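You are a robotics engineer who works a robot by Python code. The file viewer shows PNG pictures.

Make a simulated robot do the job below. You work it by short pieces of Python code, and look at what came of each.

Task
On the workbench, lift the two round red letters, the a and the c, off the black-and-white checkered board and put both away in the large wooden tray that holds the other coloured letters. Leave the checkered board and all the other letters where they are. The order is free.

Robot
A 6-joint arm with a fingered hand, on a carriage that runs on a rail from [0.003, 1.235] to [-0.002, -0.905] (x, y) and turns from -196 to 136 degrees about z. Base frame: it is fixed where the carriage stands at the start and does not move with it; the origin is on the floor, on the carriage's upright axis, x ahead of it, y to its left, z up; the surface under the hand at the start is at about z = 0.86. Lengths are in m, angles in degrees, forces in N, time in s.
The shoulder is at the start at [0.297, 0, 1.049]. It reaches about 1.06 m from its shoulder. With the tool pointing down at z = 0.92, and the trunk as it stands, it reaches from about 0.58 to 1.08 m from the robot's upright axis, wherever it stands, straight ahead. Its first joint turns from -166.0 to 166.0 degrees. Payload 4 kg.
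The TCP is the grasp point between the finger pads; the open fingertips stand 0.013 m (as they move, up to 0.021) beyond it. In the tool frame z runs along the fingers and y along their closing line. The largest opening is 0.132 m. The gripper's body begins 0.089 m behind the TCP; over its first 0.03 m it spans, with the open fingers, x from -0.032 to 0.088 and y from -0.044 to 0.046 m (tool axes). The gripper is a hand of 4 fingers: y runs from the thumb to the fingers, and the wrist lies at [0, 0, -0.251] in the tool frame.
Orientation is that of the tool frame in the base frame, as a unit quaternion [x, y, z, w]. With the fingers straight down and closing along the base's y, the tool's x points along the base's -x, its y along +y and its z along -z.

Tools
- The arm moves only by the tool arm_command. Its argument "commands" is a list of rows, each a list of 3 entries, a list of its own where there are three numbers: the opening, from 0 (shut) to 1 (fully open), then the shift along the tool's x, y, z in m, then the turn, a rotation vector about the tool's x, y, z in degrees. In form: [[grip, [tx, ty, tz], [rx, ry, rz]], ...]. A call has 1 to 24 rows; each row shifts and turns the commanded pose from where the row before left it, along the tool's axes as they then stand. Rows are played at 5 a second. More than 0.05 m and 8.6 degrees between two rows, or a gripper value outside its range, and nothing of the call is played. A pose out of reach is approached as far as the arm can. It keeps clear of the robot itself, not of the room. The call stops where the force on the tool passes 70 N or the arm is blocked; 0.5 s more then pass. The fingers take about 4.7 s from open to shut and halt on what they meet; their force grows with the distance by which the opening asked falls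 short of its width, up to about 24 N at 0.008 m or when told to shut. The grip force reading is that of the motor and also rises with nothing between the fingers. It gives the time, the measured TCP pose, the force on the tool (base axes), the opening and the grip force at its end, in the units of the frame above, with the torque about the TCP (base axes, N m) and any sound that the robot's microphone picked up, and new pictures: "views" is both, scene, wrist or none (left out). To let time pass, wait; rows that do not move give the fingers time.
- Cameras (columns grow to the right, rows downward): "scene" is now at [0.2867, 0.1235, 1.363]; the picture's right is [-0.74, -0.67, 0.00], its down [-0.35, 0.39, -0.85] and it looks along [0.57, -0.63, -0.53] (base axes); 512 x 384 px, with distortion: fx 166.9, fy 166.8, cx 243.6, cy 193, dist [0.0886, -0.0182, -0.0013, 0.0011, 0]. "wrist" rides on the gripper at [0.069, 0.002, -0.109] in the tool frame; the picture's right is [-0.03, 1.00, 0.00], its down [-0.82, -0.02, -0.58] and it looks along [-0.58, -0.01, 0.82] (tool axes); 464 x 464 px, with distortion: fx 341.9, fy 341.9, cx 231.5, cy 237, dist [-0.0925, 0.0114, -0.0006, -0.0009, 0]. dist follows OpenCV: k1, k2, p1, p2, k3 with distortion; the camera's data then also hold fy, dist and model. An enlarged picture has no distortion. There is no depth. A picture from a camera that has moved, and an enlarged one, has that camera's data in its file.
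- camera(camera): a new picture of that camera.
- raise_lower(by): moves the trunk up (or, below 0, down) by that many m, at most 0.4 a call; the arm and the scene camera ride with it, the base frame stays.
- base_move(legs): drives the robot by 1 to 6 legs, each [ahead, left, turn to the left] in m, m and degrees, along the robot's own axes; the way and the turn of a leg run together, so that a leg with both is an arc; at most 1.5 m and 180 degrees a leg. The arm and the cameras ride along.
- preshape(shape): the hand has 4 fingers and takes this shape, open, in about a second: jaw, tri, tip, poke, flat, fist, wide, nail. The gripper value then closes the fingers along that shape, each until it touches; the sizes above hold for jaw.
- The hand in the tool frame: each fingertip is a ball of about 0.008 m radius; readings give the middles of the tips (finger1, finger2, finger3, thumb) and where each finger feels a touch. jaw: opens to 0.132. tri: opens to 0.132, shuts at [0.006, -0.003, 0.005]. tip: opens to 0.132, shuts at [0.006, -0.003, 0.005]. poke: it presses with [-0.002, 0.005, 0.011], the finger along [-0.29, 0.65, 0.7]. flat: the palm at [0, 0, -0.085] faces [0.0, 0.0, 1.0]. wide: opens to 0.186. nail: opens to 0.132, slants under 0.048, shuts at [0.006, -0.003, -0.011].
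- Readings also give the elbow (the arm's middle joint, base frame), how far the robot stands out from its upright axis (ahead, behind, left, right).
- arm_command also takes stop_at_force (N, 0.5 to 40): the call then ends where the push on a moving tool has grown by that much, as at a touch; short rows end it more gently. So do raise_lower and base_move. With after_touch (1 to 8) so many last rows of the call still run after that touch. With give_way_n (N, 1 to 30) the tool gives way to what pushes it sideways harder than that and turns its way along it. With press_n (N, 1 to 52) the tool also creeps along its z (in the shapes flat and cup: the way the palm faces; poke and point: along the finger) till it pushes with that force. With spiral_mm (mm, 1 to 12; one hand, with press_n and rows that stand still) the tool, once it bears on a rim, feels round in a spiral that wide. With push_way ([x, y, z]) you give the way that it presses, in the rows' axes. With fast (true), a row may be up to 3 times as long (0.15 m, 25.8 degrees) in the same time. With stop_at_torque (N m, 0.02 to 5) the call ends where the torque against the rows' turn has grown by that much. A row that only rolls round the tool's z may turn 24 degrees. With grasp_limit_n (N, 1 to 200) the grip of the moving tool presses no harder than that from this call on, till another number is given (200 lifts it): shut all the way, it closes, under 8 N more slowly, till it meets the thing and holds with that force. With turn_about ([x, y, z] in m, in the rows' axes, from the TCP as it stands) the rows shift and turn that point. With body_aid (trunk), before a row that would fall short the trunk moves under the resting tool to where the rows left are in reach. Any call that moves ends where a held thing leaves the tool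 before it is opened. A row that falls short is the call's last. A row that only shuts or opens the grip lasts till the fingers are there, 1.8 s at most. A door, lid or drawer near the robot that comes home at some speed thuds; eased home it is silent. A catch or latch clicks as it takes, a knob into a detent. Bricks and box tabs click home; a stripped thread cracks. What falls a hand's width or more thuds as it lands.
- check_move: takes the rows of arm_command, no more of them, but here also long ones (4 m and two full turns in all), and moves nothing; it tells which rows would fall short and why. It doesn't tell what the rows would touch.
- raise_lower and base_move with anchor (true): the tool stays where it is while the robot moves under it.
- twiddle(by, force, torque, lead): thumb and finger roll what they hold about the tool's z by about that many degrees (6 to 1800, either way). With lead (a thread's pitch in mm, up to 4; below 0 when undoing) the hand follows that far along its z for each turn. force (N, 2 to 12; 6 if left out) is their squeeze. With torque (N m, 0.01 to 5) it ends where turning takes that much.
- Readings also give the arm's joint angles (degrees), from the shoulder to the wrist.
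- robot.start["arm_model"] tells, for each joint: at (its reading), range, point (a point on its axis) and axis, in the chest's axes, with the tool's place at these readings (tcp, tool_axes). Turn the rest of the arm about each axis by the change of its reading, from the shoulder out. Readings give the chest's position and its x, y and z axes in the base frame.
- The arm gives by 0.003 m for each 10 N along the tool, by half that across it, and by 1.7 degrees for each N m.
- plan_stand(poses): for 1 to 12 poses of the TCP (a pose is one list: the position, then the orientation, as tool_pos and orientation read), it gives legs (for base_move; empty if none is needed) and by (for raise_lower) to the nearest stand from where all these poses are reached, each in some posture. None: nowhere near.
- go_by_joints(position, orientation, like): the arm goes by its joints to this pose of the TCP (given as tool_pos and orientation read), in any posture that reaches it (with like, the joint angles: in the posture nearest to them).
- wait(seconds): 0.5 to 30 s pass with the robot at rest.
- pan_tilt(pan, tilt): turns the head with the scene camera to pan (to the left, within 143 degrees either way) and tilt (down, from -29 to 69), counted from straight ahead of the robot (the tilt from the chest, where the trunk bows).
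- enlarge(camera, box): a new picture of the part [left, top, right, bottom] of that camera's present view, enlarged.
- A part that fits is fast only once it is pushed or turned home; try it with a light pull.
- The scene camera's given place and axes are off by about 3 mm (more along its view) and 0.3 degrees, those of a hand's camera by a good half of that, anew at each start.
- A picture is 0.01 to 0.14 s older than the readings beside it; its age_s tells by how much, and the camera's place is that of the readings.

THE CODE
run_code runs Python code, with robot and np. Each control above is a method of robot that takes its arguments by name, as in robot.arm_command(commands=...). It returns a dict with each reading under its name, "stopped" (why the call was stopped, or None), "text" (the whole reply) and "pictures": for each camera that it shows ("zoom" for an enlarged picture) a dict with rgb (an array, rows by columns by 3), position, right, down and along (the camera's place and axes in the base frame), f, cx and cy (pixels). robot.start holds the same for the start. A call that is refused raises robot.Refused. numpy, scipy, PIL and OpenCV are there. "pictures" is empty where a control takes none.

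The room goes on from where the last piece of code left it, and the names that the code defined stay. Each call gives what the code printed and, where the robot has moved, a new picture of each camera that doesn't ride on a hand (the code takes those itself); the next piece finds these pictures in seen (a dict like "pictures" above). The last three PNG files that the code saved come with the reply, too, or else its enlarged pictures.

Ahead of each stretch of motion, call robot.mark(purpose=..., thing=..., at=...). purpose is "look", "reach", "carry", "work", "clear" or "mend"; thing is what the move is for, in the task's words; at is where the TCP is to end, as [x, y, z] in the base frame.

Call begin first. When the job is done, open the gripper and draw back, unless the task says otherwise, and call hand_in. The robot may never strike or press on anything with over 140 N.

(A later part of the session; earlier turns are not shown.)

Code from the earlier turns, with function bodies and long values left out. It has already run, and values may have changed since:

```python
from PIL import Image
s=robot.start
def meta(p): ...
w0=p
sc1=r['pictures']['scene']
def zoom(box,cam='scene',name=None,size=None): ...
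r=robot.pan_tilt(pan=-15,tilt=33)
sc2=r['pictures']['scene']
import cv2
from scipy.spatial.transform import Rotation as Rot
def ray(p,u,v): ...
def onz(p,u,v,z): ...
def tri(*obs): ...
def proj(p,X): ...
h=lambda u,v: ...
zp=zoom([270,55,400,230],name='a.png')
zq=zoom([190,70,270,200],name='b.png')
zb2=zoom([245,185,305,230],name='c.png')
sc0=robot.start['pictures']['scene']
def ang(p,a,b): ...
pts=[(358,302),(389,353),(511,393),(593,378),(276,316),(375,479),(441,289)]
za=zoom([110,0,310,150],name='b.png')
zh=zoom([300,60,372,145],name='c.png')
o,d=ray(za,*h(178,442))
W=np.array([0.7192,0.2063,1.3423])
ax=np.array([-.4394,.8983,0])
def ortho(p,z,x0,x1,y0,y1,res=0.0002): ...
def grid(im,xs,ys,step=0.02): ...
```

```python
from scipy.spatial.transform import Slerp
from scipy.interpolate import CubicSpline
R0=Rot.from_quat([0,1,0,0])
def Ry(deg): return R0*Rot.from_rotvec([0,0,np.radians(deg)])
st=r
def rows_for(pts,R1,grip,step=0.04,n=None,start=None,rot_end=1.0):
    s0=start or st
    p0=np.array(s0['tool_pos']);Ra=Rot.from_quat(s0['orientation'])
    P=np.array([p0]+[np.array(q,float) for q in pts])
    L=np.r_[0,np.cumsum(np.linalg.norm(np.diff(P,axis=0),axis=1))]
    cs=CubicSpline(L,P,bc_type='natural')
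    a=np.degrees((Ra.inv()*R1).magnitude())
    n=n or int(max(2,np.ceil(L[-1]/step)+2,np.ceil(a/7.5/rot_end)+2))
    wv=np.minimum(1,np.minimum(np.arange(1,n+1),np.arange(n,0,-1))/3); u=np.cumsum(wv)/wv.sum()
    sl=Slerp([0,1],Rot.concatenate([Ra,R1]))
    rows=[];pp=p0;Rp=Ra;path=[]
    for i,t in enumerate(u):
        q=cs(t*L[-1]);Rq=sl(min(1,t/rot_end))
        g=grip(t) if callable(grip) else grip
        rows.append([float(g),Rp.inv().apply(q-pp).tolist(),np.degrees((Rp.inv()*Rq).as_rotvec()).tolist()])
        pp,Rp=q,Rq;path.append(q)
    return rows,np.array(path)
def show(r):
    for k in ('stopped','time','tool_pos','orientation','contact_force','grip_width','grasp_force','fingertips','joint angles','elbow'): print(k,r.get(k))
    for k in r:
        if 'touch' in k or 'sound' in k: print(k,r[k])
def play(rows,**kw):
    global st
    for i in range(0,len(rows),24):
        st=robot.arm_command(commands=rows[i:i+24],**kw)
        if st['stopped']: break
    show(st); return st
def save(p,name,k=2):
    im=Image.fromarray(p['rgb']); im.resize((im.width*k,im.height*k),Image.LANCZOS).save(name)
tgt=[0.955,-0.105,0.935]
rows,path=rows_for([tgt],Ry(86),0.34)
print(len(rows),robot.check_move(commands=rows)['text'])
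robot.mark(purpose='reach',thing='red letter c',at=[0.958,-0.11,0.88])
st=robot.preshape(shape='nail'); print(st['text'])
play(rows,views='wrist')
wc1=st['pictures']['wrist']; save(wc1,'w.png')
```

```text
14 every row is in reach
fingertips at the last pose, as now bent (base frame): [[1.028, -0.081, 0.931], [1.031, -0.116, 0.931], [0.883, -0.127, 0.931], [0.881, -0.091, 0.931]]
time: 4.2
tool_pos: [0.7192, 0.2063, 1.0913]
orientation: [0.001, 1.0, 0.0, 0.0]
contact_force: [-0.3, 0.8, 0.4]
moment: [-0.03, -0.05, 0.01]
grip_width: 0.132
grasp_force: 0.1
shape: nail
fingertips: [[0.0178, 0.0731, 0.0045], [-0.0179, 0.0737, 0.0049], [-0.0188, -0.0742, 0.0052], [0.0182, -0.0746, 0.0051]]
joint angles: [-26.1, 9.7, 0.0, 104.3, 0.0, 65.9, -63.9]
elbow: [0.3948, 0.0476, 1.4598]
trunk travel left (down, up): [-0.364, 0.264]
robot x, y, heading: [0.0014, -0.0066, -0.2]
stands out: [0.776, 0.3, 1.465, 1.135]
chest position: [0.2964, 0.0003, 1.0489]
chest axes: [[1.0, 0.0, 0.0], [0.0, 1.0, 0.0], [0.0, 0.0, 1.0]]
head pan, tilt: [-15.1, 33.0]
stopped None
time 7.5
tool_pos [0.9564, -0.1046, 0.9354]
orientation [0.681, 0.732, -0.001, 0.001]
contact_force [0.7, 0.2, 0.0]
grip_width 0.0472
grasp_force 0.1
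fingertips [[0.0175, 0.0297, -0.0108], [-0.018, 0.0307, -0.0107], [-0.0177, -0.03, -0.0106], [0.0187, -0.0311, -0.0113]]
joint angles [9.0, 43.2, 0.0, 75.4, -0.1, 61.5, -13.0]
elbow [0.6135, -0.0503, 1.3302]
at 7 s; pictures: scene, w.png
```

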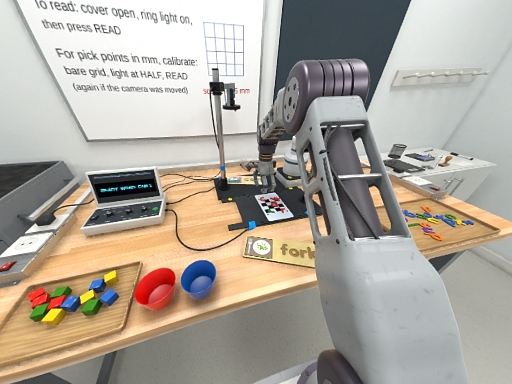

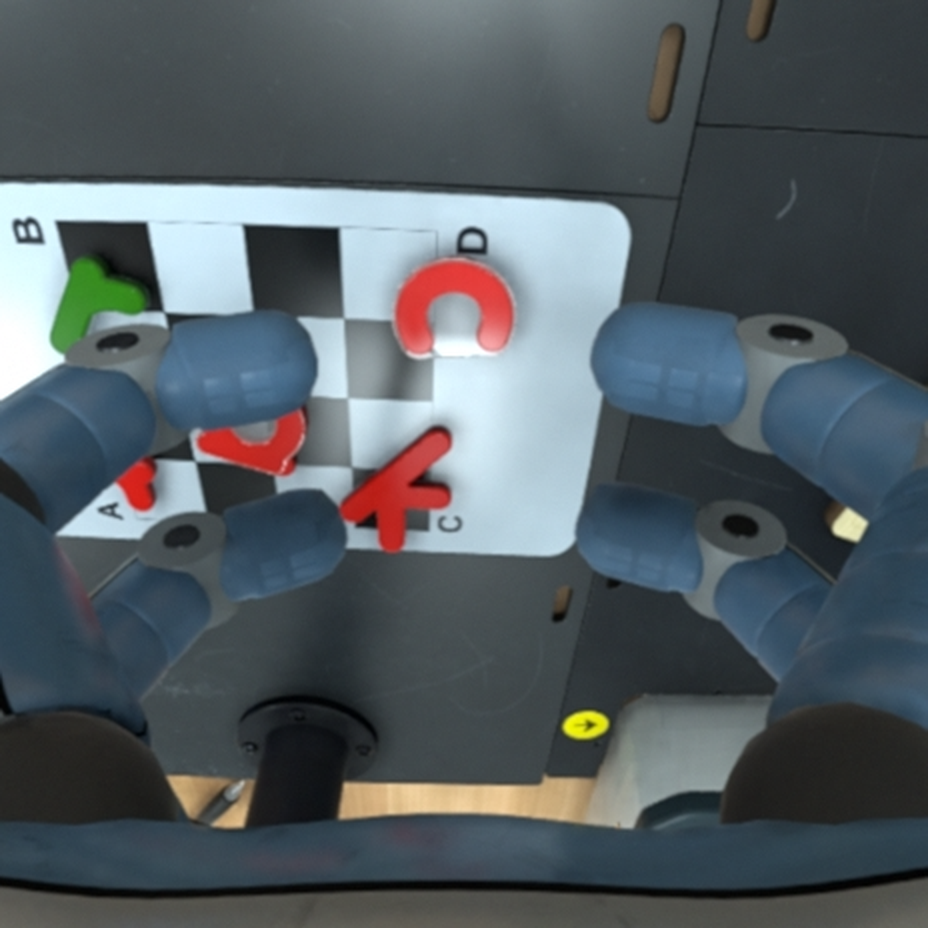

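```python
g=cv2.cvtColor(wc1['rgb'],cv2.COLOR_RGB2GRAY)
cw=np.array([h(254,315),h(345,318),h(348,398),h(164,313),h(245,225),h(340,229),h(149,222),h(55,220),h(435,320),h(433,400)],np.float32)
ij=np.array([(2,1),(3,1),(3,2),(1,1),(2,0),(3,0),(1,0),(0,0),(4,1),(4,2)],float)
for z in (.866,.87,.874):
    P=np.array([onz(wc1,*q,z) for q in cw])
    A=np.linalg.lstsq(np.c_[ij,np.ones(len(ij))],P[:,:2],rcond=None)[0]; print(z,A.ravel())
for a,b in [((254,315),(389,353)),((345,318),(358,302)),((348,398),(441,289)),((55,220),(375,479)),((340,229),(276,316))]:
    print(tri((wc1,*h(*a)),(zb2,*h(*b))))
zw=zoom([140,60,330,250],cam='wrist')
Image.fromarray(grid(*ortho(zw,.876,.9,1.02,-.17,-.05,res=.00013),step=.01)).save('a.png')
zt=zoom([385,180,512,260],name='b.png'); print(meta(zt))
Image.fromarray(grid(*ortho(zt,.87,.45,.9,-1.0,-.42,res=.0006),step=.05)).save('c.png')
```

```text
0.866 [ 0.0251  0.0001 -0.0002 -0.0249  0.8502 -0.087 ]
0.87 [ 0.0246  0.0001 -0.0002 -0.0243  0.8526 -0.0859]
0.874 [ 0.024   0.0001 -0.0002 -0.0237  0.8549 -0.0848]
(array([ 0.902, -0.11 ,  0.872]), [0.0007, 0.0007])
(array([ 0.9264, -0.11  ,  0.8724]), [0.0009, 0.0009])
(array([ 0.926 , -0.1351,  0.8721]), [0.0014, 0.0014])
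(array([ 0.8528, -0.0862,  0.8709]), [0.0008, 0.0008])
(array([ 0.9264, -0.0856,  0.8725]), [0.0002, 0.0002])
{'position': array([0.3125, 0.1668, 1.3609]), 'right': array([-0.2601, -0.9656,  0.    ]), 'down': array([-0.5256,  0.1416, -0.8388]), 'along': array([ 0.81  , -0.2182, -0.5444]), 'f': 789.0, 'cx': -630.8, 'cy': 70.8, 'age_s': 0.032}
at 7 s; pictures: a.png, b.png, c.png
```

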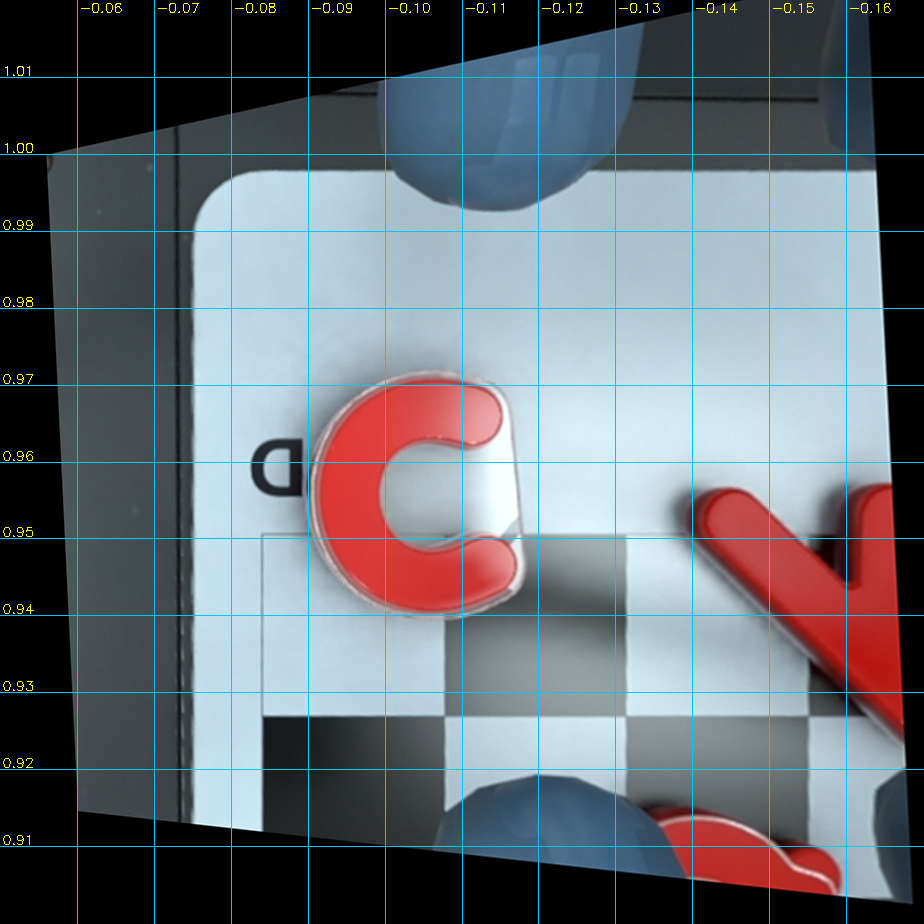

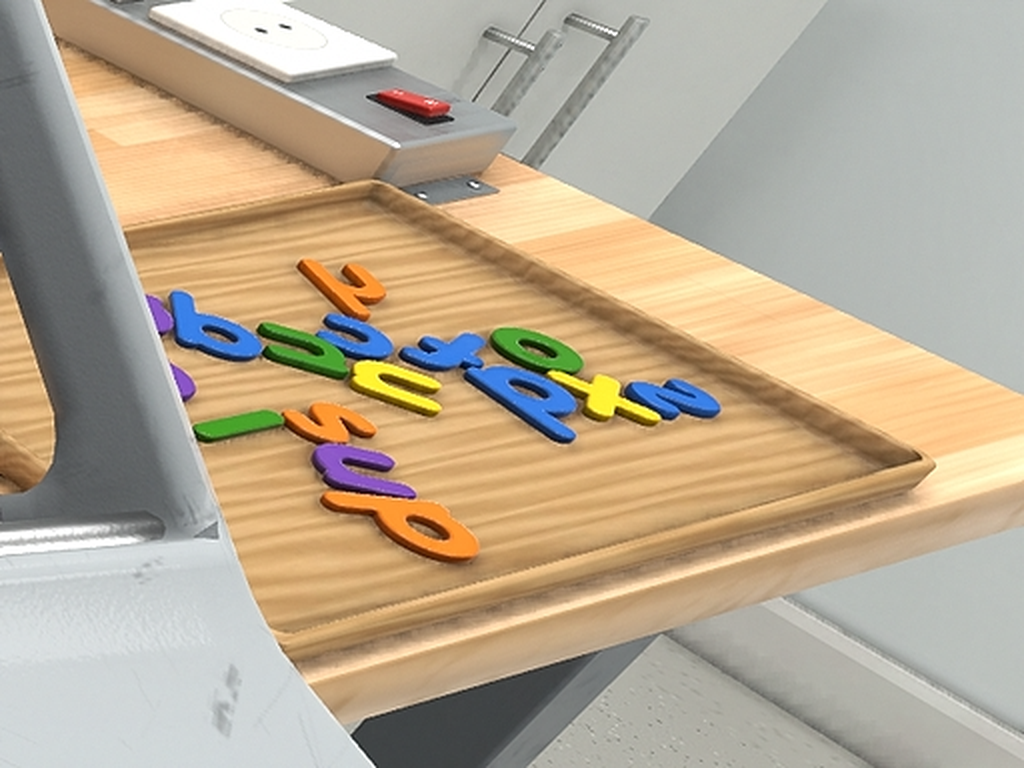

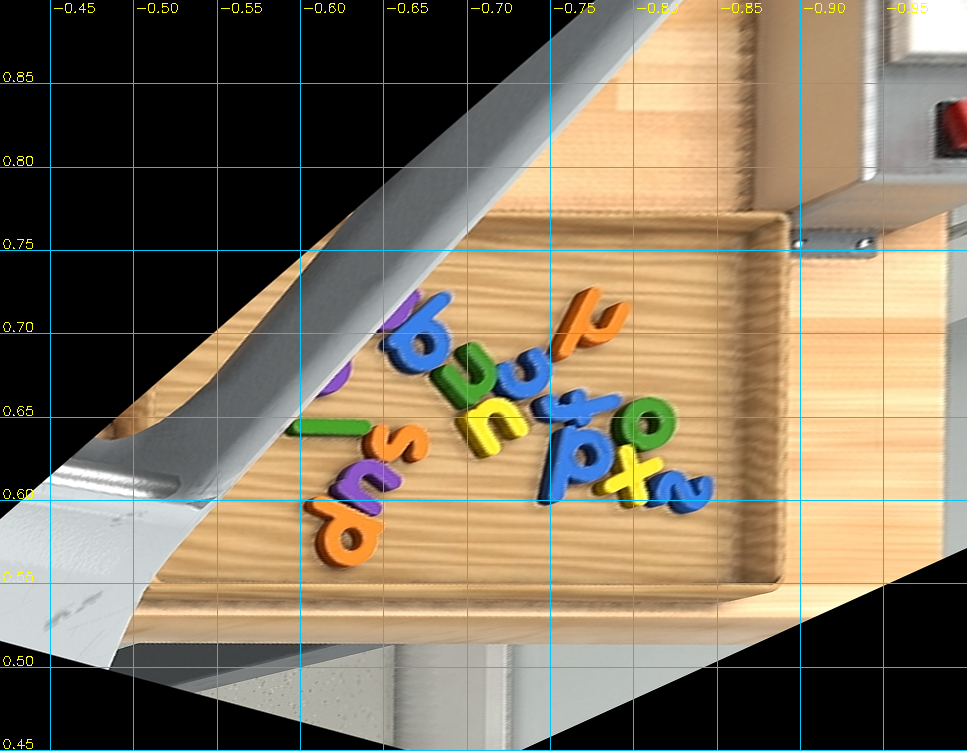

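```python
Rc=Ry(86)
C=np.array([0.9556,-0.1072,0.880])
tcp=C-Rc.apply([-0.018,0,0]); print(tcp)
rows,_=rows_for([[tcp[0],tcp[1]-0.002,0.902],tcp],Rc,0.33,n=6)
play(rows,views='wrist')
wc2=st['pictures']['wrist']; save(wc2,'w.png')
zf=zoom([240,175,300,220],name='a.png')
```

```text
[ 0.9543 -0.0892  0.88  ]
stopped None
time 9.1
tool_pos [0.9561, -0.09, 0.8811]
orientation [0.681, 0.732, 0.0, 0.001]
contact_force [0.9, -0.1, 0.5]
grip_width 0.0412
grasp_force 0.1
fingertips [[0.0181, 0.0289, -0.0105], [-0.0176, 0.0286, -0.011], [-0.018, -0.0285, -0.0109], [0.0181, -0.0301, -0.0109]]
joint angles [7.6, 46.1, 0.0, 78.7, -0.2, 55.1, -11.7]
elbow [0.6293, -0.0427, 1.317]
at 9 s; pictures: scene, w.png, a.png
```

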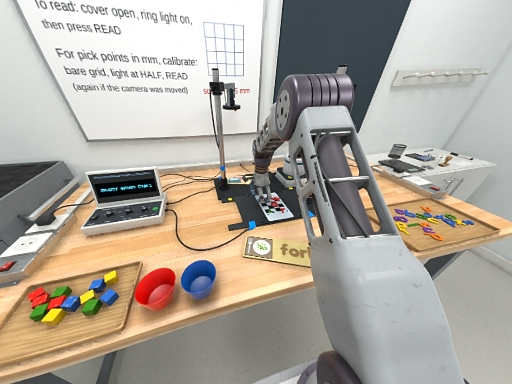

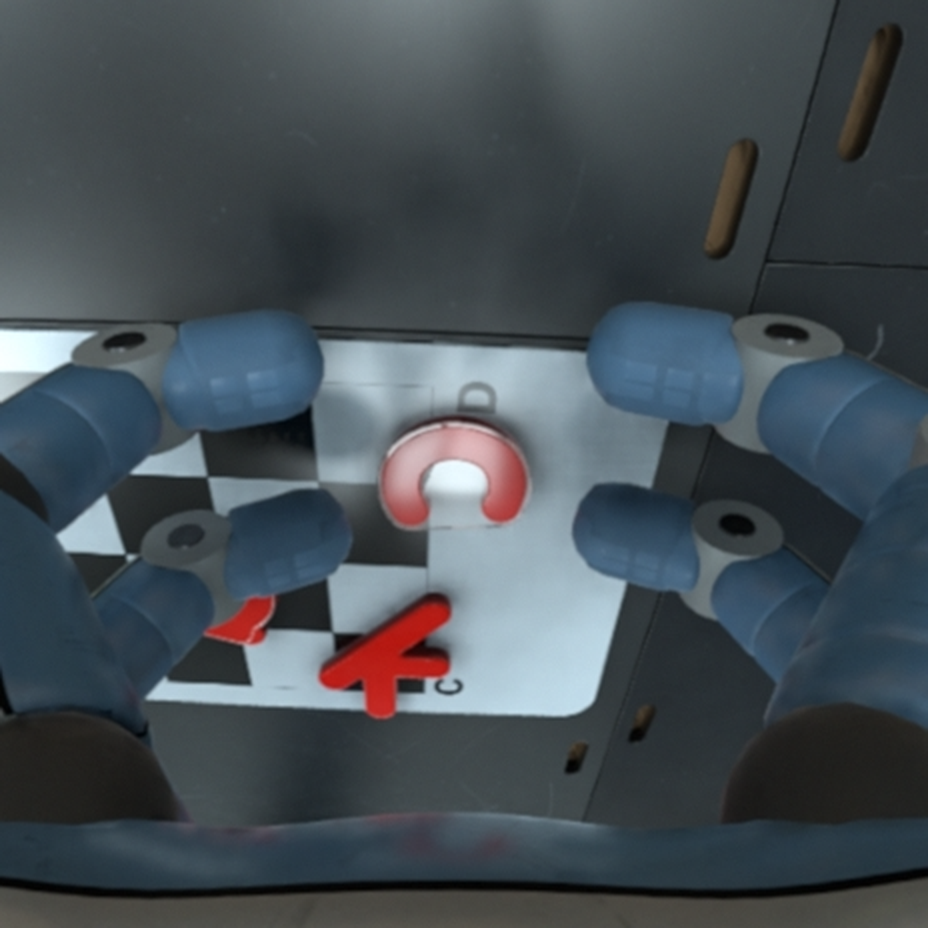

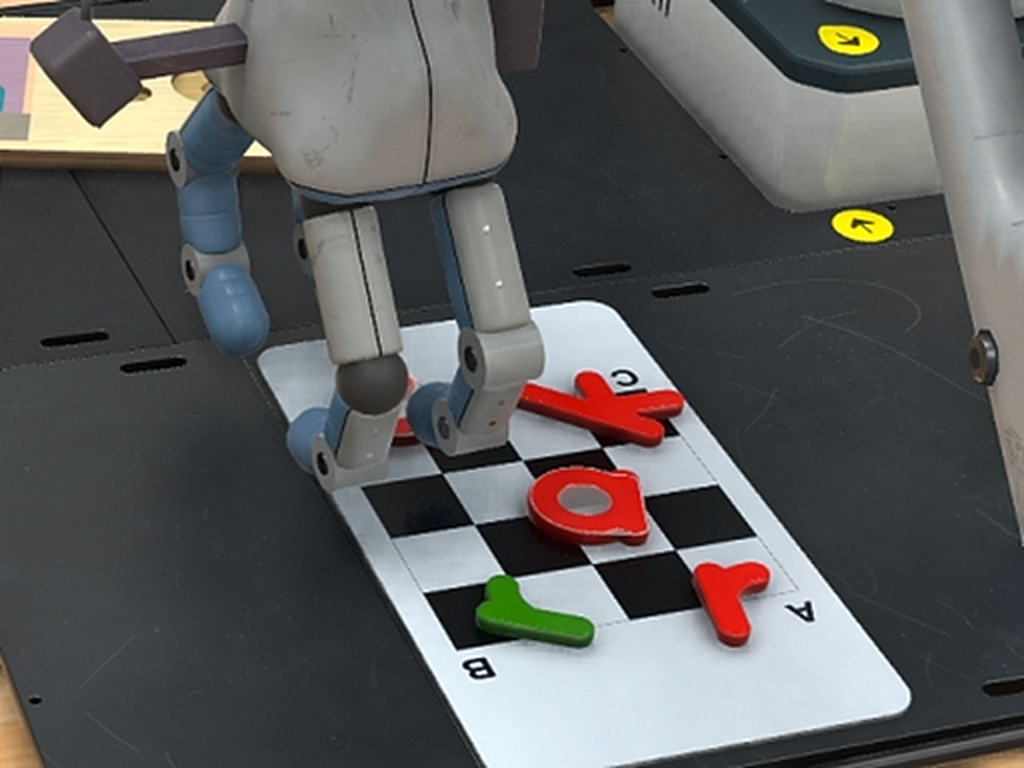

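```python
def sub(p,uv,w=3):
    g=cv2.cvtColor(p['rgb'],cv2.COLOR_RGB2GRAY)
    return cv2.cornerSubPix(g,np.array([[h(*uv)]],np.float32),(w,w),(-1,-1),(3,40,.001))[0,0]
for a,b in [((254,315),(209,477)),((345,318),(318,481)),((348,398),(327,564)),((351,467),(334,632))]:
    print(tri((wc1,*sub(wc1,a)),(wc2,*sub(wc2,b))))
print('c centre',tri((wc1,*h(454,315)),(wc2,*h(454,482))))
for z in (.874,.877,.88): print(z,onz(wc2,*h(379,484),z),onz(wc2,*h(531,486),z),onz(wc2,*h(454,420),z),onz(wc2,*h(454,527),z))
Rt=Rot.from_quat(st['orientation']);T=np.array(st['tool_pos'])
for a,b in [((787,331),(189,270)),((124,341),(321,464)),((186,536),(444,429))]:
    X,e=tri((wc2,*h(*a)),(zf,*h(*b))); print('joint',Rt.inv().apply(X-T),e)
for f in st['fingertips']: print(proj(wc2,T+Rt.apply(f))*2+.5)
zw=zoom([130,170,350,330],cam='wrist',name='a.png')
zt2=zoom([345,180,460,260],name='b.png')
Image.fromarray(grid(*ortho(zt2,.87,.45,.9,-.9,-.42,res=.0006),step=.05)).save('c.png')
```

```text
(array([ 0.898 , -0.1114,  0.8621]), [0.001, 0.001])
(array([ 0.9224, -0.1157,  0.8561]), [0.001, 0.001])
(array([ 0.9226, -0.1419,  0.8568]), [0.0008, 0.0008])
(array([ 0.9226, -0.1684,  0.8568]), [0.0011, 0.0011])
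c centre (array([ 0.9547, -0.1127,  0.8582]), [0.0008, 0.0008])
0.874 [ 0.9381 -0.1025  0.874 ] [ 0.9697 -0.1015  0.874 ] [ 0.953  -0.0864  0.874 ] [ 0.9541 -0.1133  0.874 ]
0.877 [ 0.9385 -0.1003  0.877 ] [ 0.9692 -0.0994  0.877 ] [ 0.953  -0.0846  0.877 ] [ 0.9541 -0.1109  0.877 ]
0.88 [ 0.9388 -0.0981  0.88  ] [ 0.9687 -0.0972  0.88  ] [ 0.953  -0.0828  0.88  ] [ 0.954  -0.1084  0.88  ]
joint [ 0.0347  0.041  -0.028 ] [0.0021, 0.0021]
joint [ 0.031  -0.0498 -0.0182] [0.0022, 0.0022]
joint [-0.006  -0.0493 -0.0197] [0.003, 0.003]
[645.5905 396.0838]
[620.4106 562.0101]
[323.2536 568.3515]
[281.8355 404.6515]
at 9 s; pictures: a.png, b.png, c.png
```

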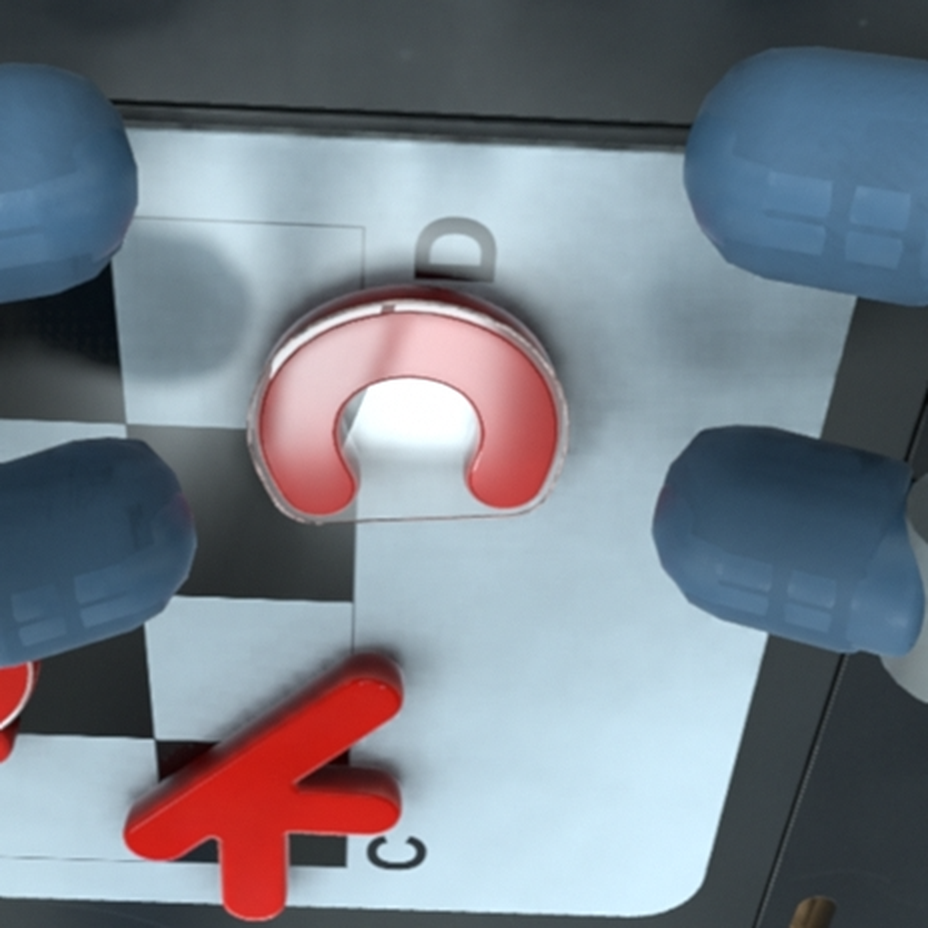

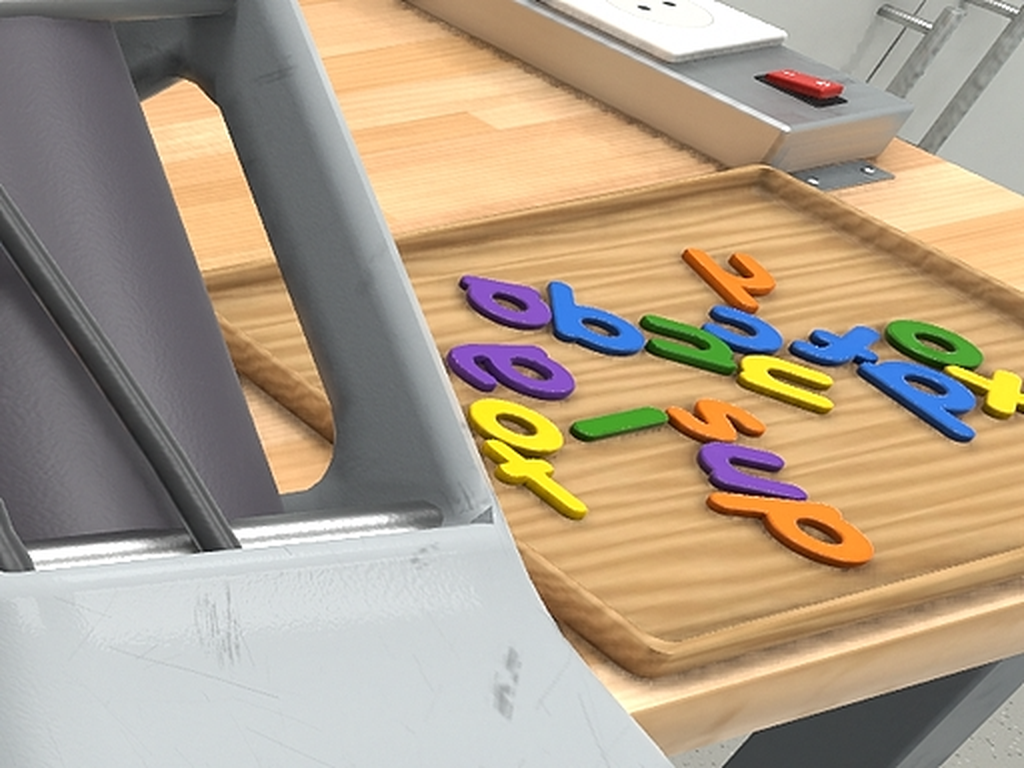

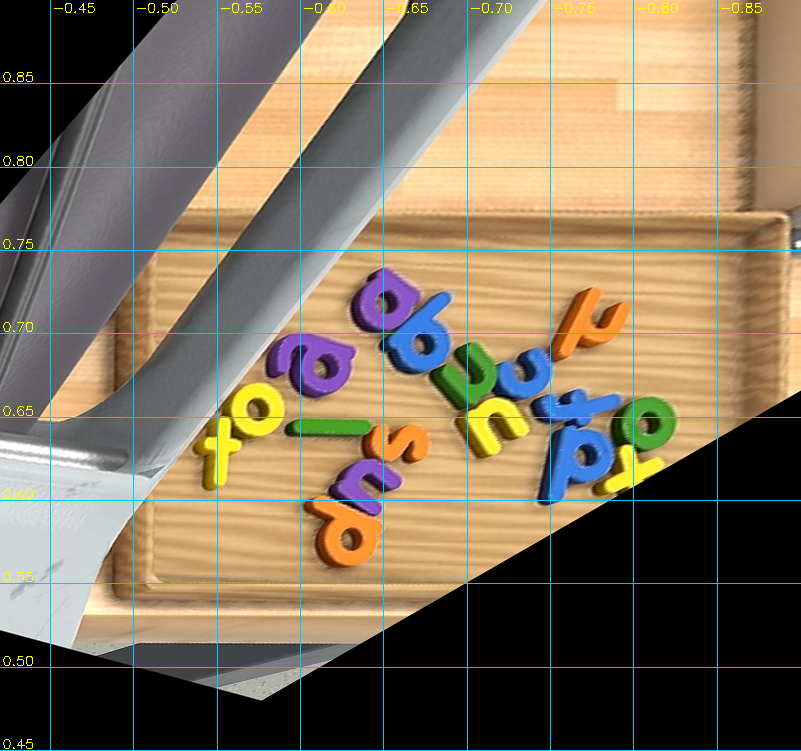

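```python
T0=np.array(s['tool_pos']);Rs=Rot.from_quat(s['orientation'])
for f in s['fingertips']: print(proj(w0,T0+Rs.apply(f))*2+.5)
wc2b=robot.camera(camera='wrist')['pictures']['wrist']
print(meta(wc1));print(meta(wc2));print(meta(wc2b))
def pnp(p,uv,ij,sq=.025):
    K=np.array([[p['f'],0,p['cx']],[0,p.get('fy',p['f']),p['cy']],[0,0,1.]]);D=np.array(p.get('dist',np.zeros(5)),float)
    O=np.array([[i*sq,-j*sq,0] for i,j in ij],float)
    ok,rv,tv=cv2.solvePnP(O,np.array(uv,float),K,D,flags=cv2.SOLVEPNP_IPPE)
    rv,tv=cv2.solvePnPRefineLM(O,np.array(uv,float),K,D,rv,tv)
    Rm=cv2.Rodrigues(rv)[0]; e=cv2.projectPoints(O,rv,tv,K,D)[0][:,0]-uv
    return (-Rm.T@tv).ravel(),Rm,np.abs(e).max()
def fixedR(p,uv,ij,sq=.025):
    P=np.array([onz(p,*q,p['position'][2]-1)-p['position'] for q in uv])[:,:2]
    zc=P[:,0]+1j*P[:,1]; zo=np.array([i*sq-1j*j*sq for i,j in ij])
    (a,b),*_=np.linalg.lstsq(np.c_[zc,np.ones(len(zc))],zo,rcond=None)
    o=-b/a*abs(a)
    return dict(h=abs(a),yaw=np.degrees(np.angle(a)),origin=p['position']+[o.real,o.imag,-abs(a)],err=np.abs(a*zc+b-zo).max())
u1=[sub(wc1,q) for q in [(254,315),(345,318),(348,398),(351,467),(245,225),(340,229),(149,222),(55,220)]];i1=[(2,1),(3,1),(3,2),(3,3),(2,0),(3,0),(1,0),(0,0)]
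print(pnp(wc1,u1,i1),fixedR(wc1,u1,i1))
for p in (wc2,wc2b):
    u2=[sub(p,q) for q in [(209,477),(318,481),(327,564),(334,632),(128,555),(428,567)]];i2=[(2,1),(3,1),(3,2),(3,3),(1,2),(4,2)]
    print(np.array(u2)*2+.5)
    print(pnp(p,u2,i2),fixedR(p,u2,i2))
```

```text
[850.3596 335.9161]
[803.832  490.4219]
[117.3393 505.3618]
[ 55.6705 349.4336]
{'position': array([ 0.9551, -0.0369,  1.0435]), 'right': array([ 0.9989,  0.0477, -0.0024]), 'down': array([ 0.0404, -0.8141,  0.5794]), 'along': array([ 0.0256, -0.5788, -0.8151]), 'f': 341.9, 'cx': 231.5, 'cy': 237.0, 'fy': 341.9, 'dist': array([-0.0925,  0.0114, -0.0006, -0.0009,  0.    ]), 'model': 'radial', 'age_s': 0.047}
{'position': array([ 0.9516, -0.0182,  0.9885]), 'right': array([0.9989, 0.048 , 0.0001]), 'down': array([ 0.0392, -0.8149,  0.5783]), 'along': array([ 0.0279, -0.5777, -0.8158]), 'f': 341.9, 'cx': 231.5, 'cy': 237.0, 'fy': 341.9, 'dist': array([-0.0925,  0.0114, -0.0006, -0.0009,  0.    ]), 'model': 'radial', 'age_s': 0.043}
{'position': array([ 0.9516, -0.0182,  0.9885]), 'right': array([0.9989, 0.048 , 0.0001]), 'down': array([ 0.0392, -0.8149,  0.5783]), 'along': array([ 0.0279, -0.5777, -0.8158]), 'f': 341.9, 'cx': 231.5, 'cy': 237.0, 'fy': 341.9, 'dist': array([-0.0925,  0.0114, -0.0006, -0.0009,  0.    ]), 'model': 'radial', 'age_s': 0.043}
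(array([0.106 , 0.0493, 0.1773]), array([[ 0.999 ,  0.0452, -0.0068],
       [ 0.0408, -0.815 ,  0.5781],
       [ 0.0205, -0.5777, -0.816 ]]), np.float64(2.625387036117587)) {'h': np.float64(0.17719276157440078), 'yaw': np.float64(-0.043127782603117094), 'origin': array([ 0.8501, -0.0865,  0.8663]), 'err': np.float64(0.0015565880374129317)}
[[206.8991 476.473 ]
 [318.     481.    ]
 [327.     564.    ]
 [332.5049 632.2532]
 [125.2282 554.0295]
 [427.0762 567.1059]]
(array([0.1031, 0.066 , 0.1231]), array([[ 0.9988,  0.0491, -0.0005],
       [ 0.0403, -0.8134,  0.5803],
       [ 0.0281, -0.5796, -0.8144]]), np.float64(0.600254601832944)) {'h': np.float64(0.12351108725791733), 'yaw': np.float64(0.0619636916159037), 'origin': array([ 0.8484, -0.0839,  0.865 ]), 'err': np.float64(0.00033951488854350913)}
[[206.8514 476.4662]
 [318.     481.    ]
 [327.     564.    ]
 [332.4923 632.2669]
 [125.2232 554.0651]
 [427.1293 566.9944]]
(array([0.1031, 0.066 , 0.1231]), array([[ 0.9988,  0.049 , -0.0001],
       [ 0.0399, -0.8134,  0.5803],
       [ 0.0283, -0.5796, -0.8144]]), np.float64(0.5955953986364193)) {'h': np.float64(0.12349106777741035), 'yaw': np.float64(0.04127195412293508), 'origin': array([ 0.8484, -0.0839,  0.865 ]), 'err': np.float64(0.000341048797140653)}
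at 9 s; pictures: none, as the robot has not moved
```

```python
from scipy.optimize import least_squares
ax={k:Rs.inv().apply(w0[k]) for k in('right','down','along')}
def toolcam(p,pos):
    q=dict(p);q.update(ax);q['position']=np.array(pos);return q
obs=list(zip(s['fingertips'],[(860,320),(806,480),(120,495),(62,340)]))+list(zip(st['fingertips'],[(645,359),(620,529),(305,535),(268,368)]))
f=lambda x:np.concatenate([proj(toolcam(w0,x),t)-h(*uv) for t,uv in obs])
sol=least_squares(f,[.069,.002,-.109]);print(sol.x,f(sol.x));CP=sol.x
def relcam(p,st):
    Rt=Rot.from_quat(st['orientation']);q=dict(p);q['position']=np.array(st['tool_pos'])+Rt.apply(CP);return q
q=relcam(zw,st); zb=q['position'][2]-.1235; print('board z',zb)
im,xs,ys=ortho(q,zb+.006,.9,1.01,-.16,-.05,res=.00012); im=grid(im,xs,ys,.01)
for ft in st['fingertips']:
    P=T+Rt.apply(ft);print(P);cv2.circle(im,(int((ys[0]-P[1])/.00012),int((xs[0]-P[0])/.00012)),int(.008/.00012),(255,255,0),2)
Image.fromarray(im).save('a.png')
```

```text
[ 0.0661  0.0018 -0.1098] [-0.4946  0.9511  2.6499 -0.3259 -0.3644 -0.1869 -2.1969 -2.2383 -2.9204
 -0.4345 -2.597   1.3318  4.6381  1.6063  1.6981 -0.5825]
board z 0.8673107258976067
[ 0.9836 -0.0698  0.8916]
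[ 0.9859 -0.1055  0.8922]
[ 0.929 -0.11   0.892]
[ 0.9248 -0.0741  0.8919]
at 9 s; pictures: a.png
```

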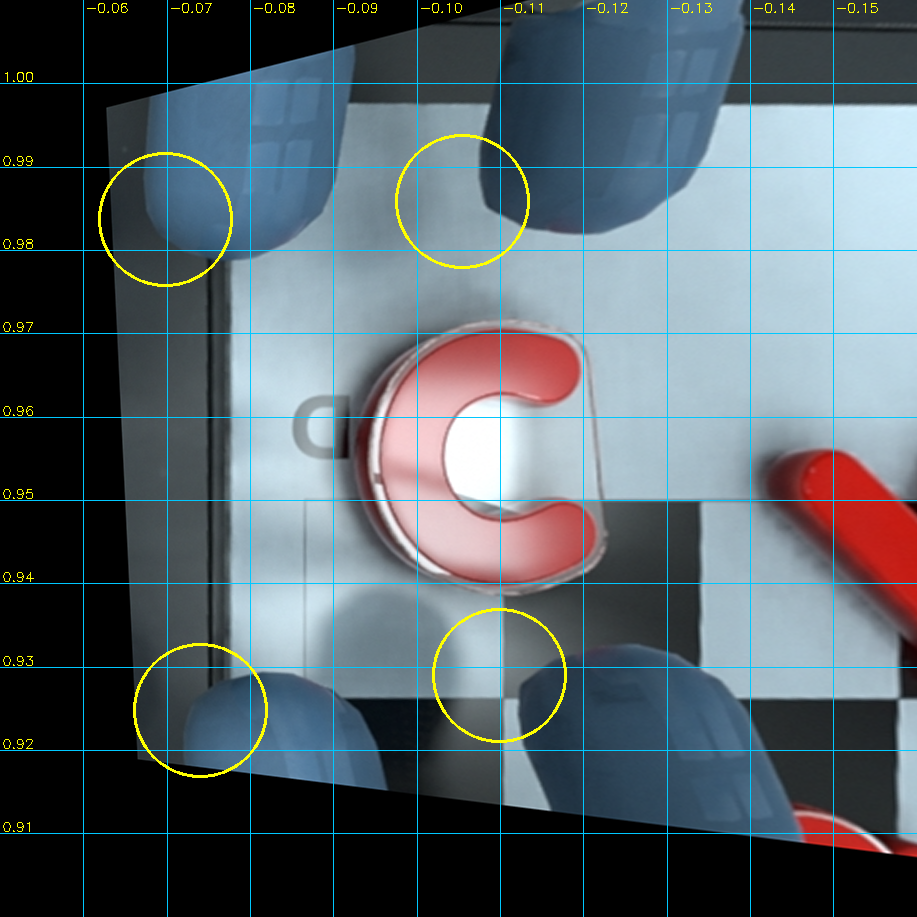

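```python
tcp=T+[-0.0018,-0.003,-0.012]
rows,_=rows_for([tcp],Rt,0.33,n=3)
play(rows,stop_at_force=4)
Z=[0,0,0]
play([[0.33,Z,Z]]*5,press_n=3,views='wrist')
print(st['text'])
wc3=st['pictures']['wrist']; save(wc3,'w.png')
zf=zoom([240,175,300,220],name='a.png')
```

```text
stopped None
time 10.2
tool_pos [0.9517, -0.0922, 0.8682]
orientation [0.681, 0.732, 0.0, 0.001]
contact_force [0.5, 0.7, 0.6]
grip_width 0.0412
grasp_force 0.0
fingertips [[0.0181, 0.0289, -0.0105], [-0.0176, 0.0286, -0.011], [-0.0176, -0.0299, -0.011], [0.0181, -0.0301, -0.0109]]
joint angles [7.9, 46.7, 0.0, 79.8, -0.2, 53.5, -11.9]
elbow [0.63, -0.0441, 1.3095]
stopped None
time 11.5
tool_pos [0.9525, -0.0908, 0.8665]
orientation [0.681, 0.732, -0.001, 0.001]
contact_force [-0.6, 0.0, 2.1]
grip_width 0.0419
grasp_force 0.1
fingertips [[0.0181, 0.0289, -0.0105], [-0.0176, 0.0286, -0.011], [-0.0176, -0.0299, -0.011], [0.0181, -0.0301, -0.0109]]
joint angles [7.9, 46.8, 0.0, 79.8, -0.2, 53.4, -11.9]
elbow [0.63, -0.048, 1.3117]
touch [None, [-0.0175, 0.0249, -0.0034], [-0.0171, -0.0256, -0.0031], None]
time: 11.5
tool_pos: [0.9525, -0.0908, 0.8665]
orientation: [0.681, 0.732, -0.001, 0.001]
contact_force: [-0.6, 0.0, 2.1]
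mean force: [0.02, -0.04, 2.21]
moment: [-0.03, 0.01, -0.01]
grip_width: 0.0419
grasp_force: 0.1
shape: nail
fingertips: [[0.0181, 0.0289, -0.0105], [-0.0176, 0.0286, -0.011], [-0.0176, -0.0299, -0.011], [0.0181, -0.0301, -0.0109]]
touch: [-, [-0.0175, 0.0249, -0.0034], [-0.0171, -0.0256, -0.0031], -]
joint angles: [7.9, 46.8, 0.0, 79.8, -0.2, 53.4, -11.9]
elbow: [0.63, -0.048, 1.3117]
joints allow a turn about the tool's z of: [180.0, -160.0]
trunk travel left (down, up): [-0.364, 0.264]
robot x, y, heading: [0.0014, -0.0066, -0.2]
stands out: [1.03, 0.3, 1.465, 1.135]
chest position: [0.2963, 0.0003, 1.049]
chest axes: [[1.0, 0.0, 0.0001], [0.0, 1.0, 0.0], [-0.0001, 0.0, 1.0]]
head pan, tilt: [-15.1, 33.0]
at 12 s; pictures: scene, w.png, a.png
```

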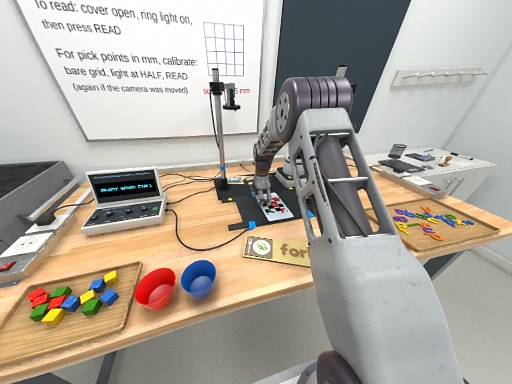

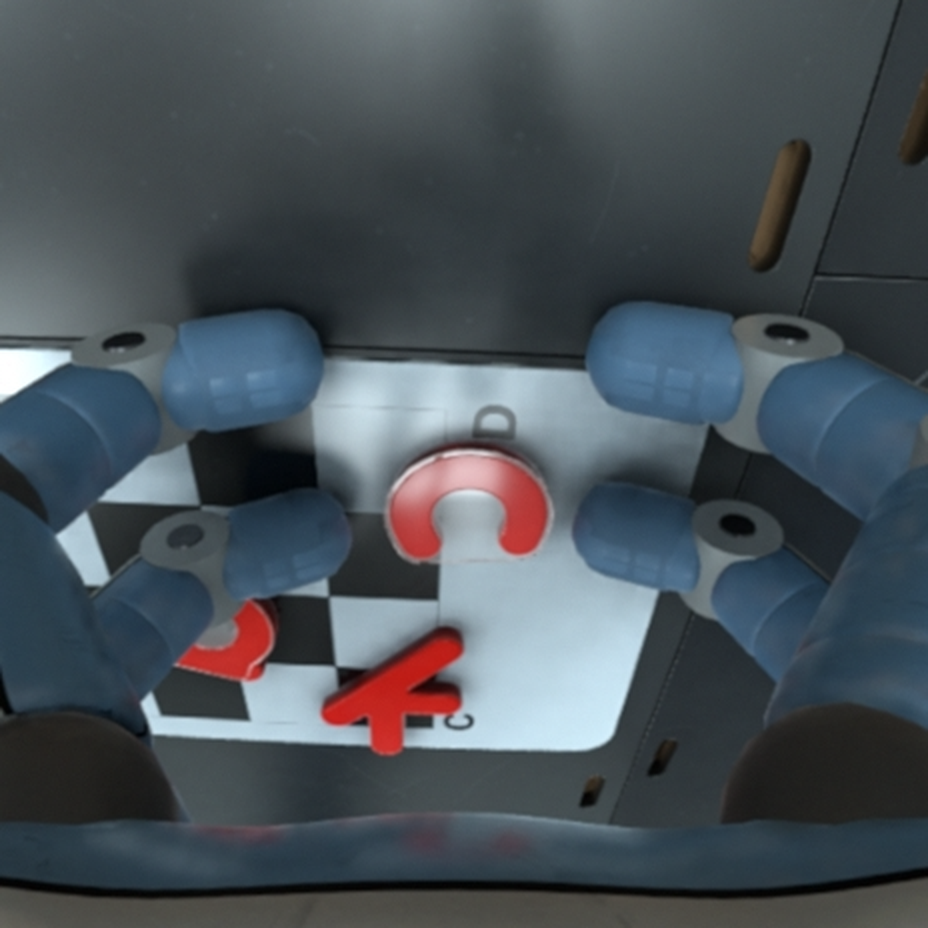

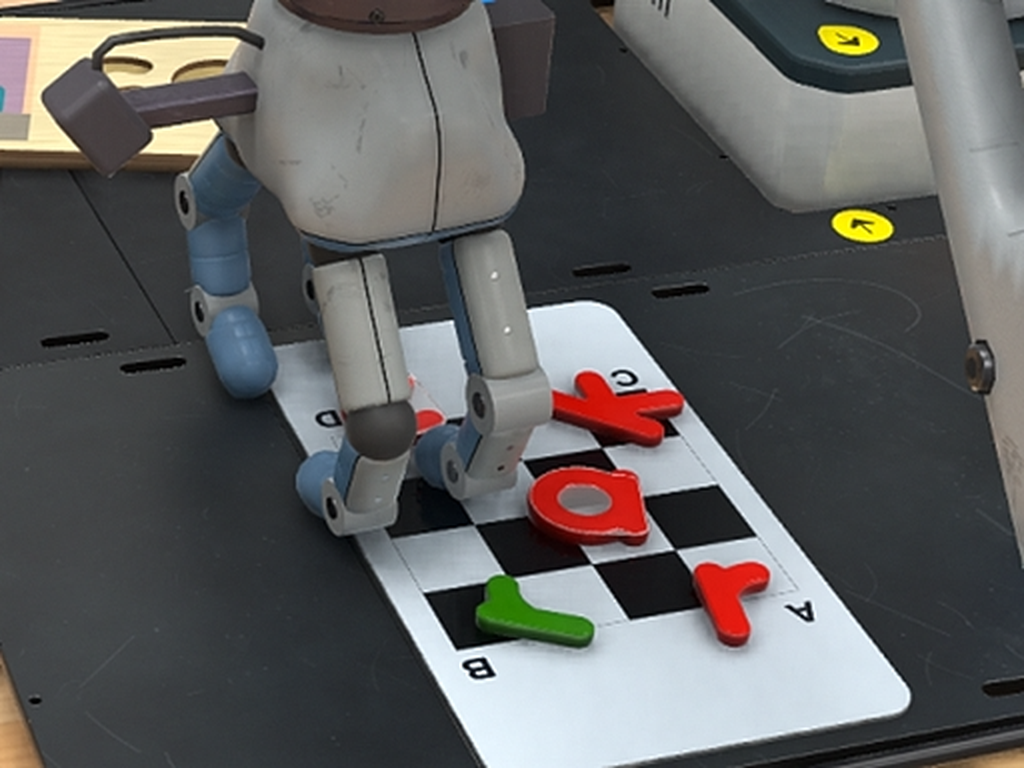

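```python
st_touch=st
play([[0,Z,Z]]*3,press_n=3,grasp_limit_n=5,views='wrist')
save(st['pictures']['wrist'],'w.png')
```

```text
stopped stopped in row 3: the held thing left the tool; the commanded pose is now the measured one
time 15.8
tool_pos [0.9512, -0.0905, 0.8663]
orientation [0.681, 0.732, -0.001, 0.001]
contact_force [0.5, 1.0, 0.9]
grip_width 0.0106
grasp_force 4.7
fingertips [[0.0179, 0.0034, -0.0111], [-0.0188, 0.0207, -0.0115], [-0.0177, -0.0213, -0.0121], [0.0181, -0.0076, -0.0116]]
joint angles [7.8, 46.7, 0.0, 79.9, -0.2, 53.3, -11.8]
elbow [0.63, -0.048, 1.3117]
touch [None, [-0.0183, 0.0156, -0.0081], [-0.018, -0.0162, -0.0073], None]
at 16 s; pictures: scene, w.png
```

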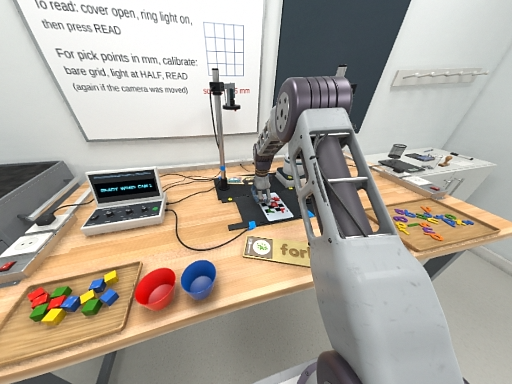

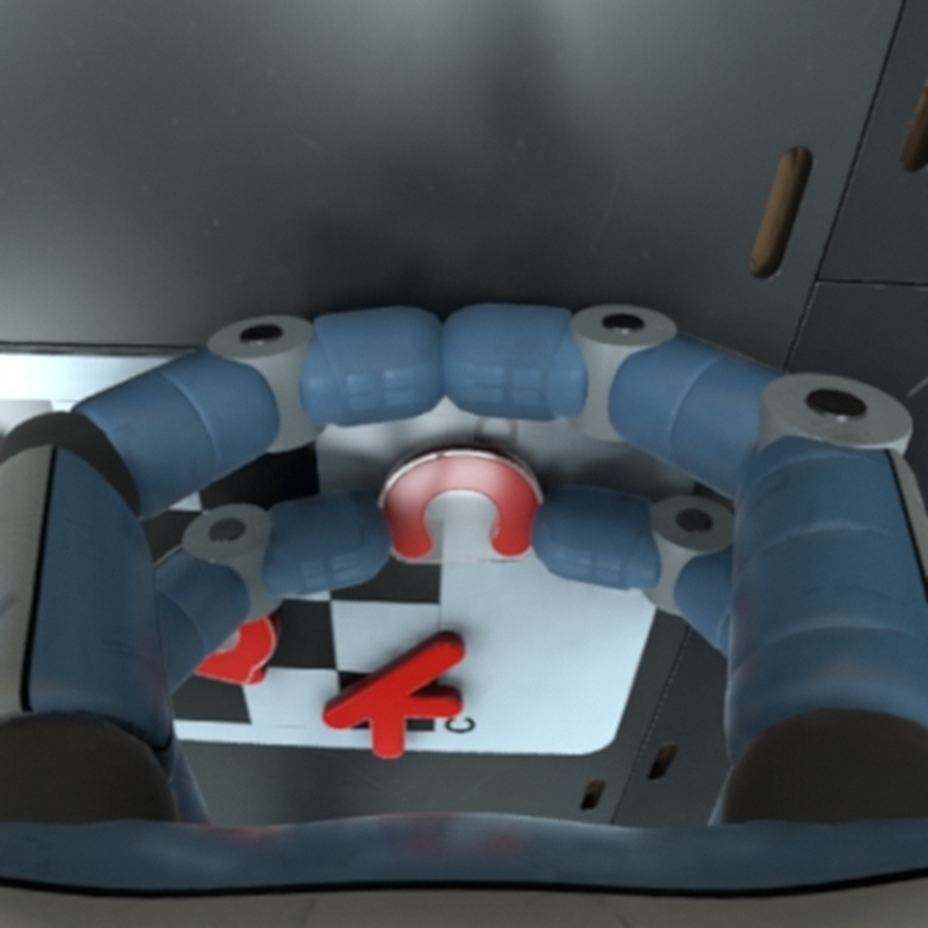

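```python
robot.mark(purpose='carry',thing='red letter c',at=[0.72,-0.56,0.875])
play([[0,[0,0,-0.008],Z]]*5,views='wrist')
wl=st['pictures']['wrist'];save(wl,'w.png')
zf=zoom([240,170,300,222],name='a.png')
zt3=zoom([345,180,460,260])
Image.fromarray(grid(*ortho(zt3,.87,.45,.9,-.9,-.42,res=.0006),step=.05)).save('c.png')
```

```text
stopped None
time 17.4
tool_pos [0.9519, -0.092, 0.9049]
orientation [0.681, 0.732, 0.0, 0.001]
contact_force [-0.3, -0.5, -0.8]
grip_width 0.0108
grasp_force 2.5
fingertips [[0.0179, 0.0034, -0.0111], [-0.0188, 0.0207, -0.0115], [-0.0177, -0.0213, -0.0121], [0.0176, -0.0092, -0.0105]]
joint angles [7.9, 44.0, 0.0, 78.6, -0.2, 57.3, -12.0]
elbow [0.6187, -0.0422, 1.3235]
touch [None, [-0.0153, 0.0163, -0.0043], [-0.0164, -0.0162, -0.0048], None]
at 18 s; pictures: scene, w.png, a.png, c.png
```

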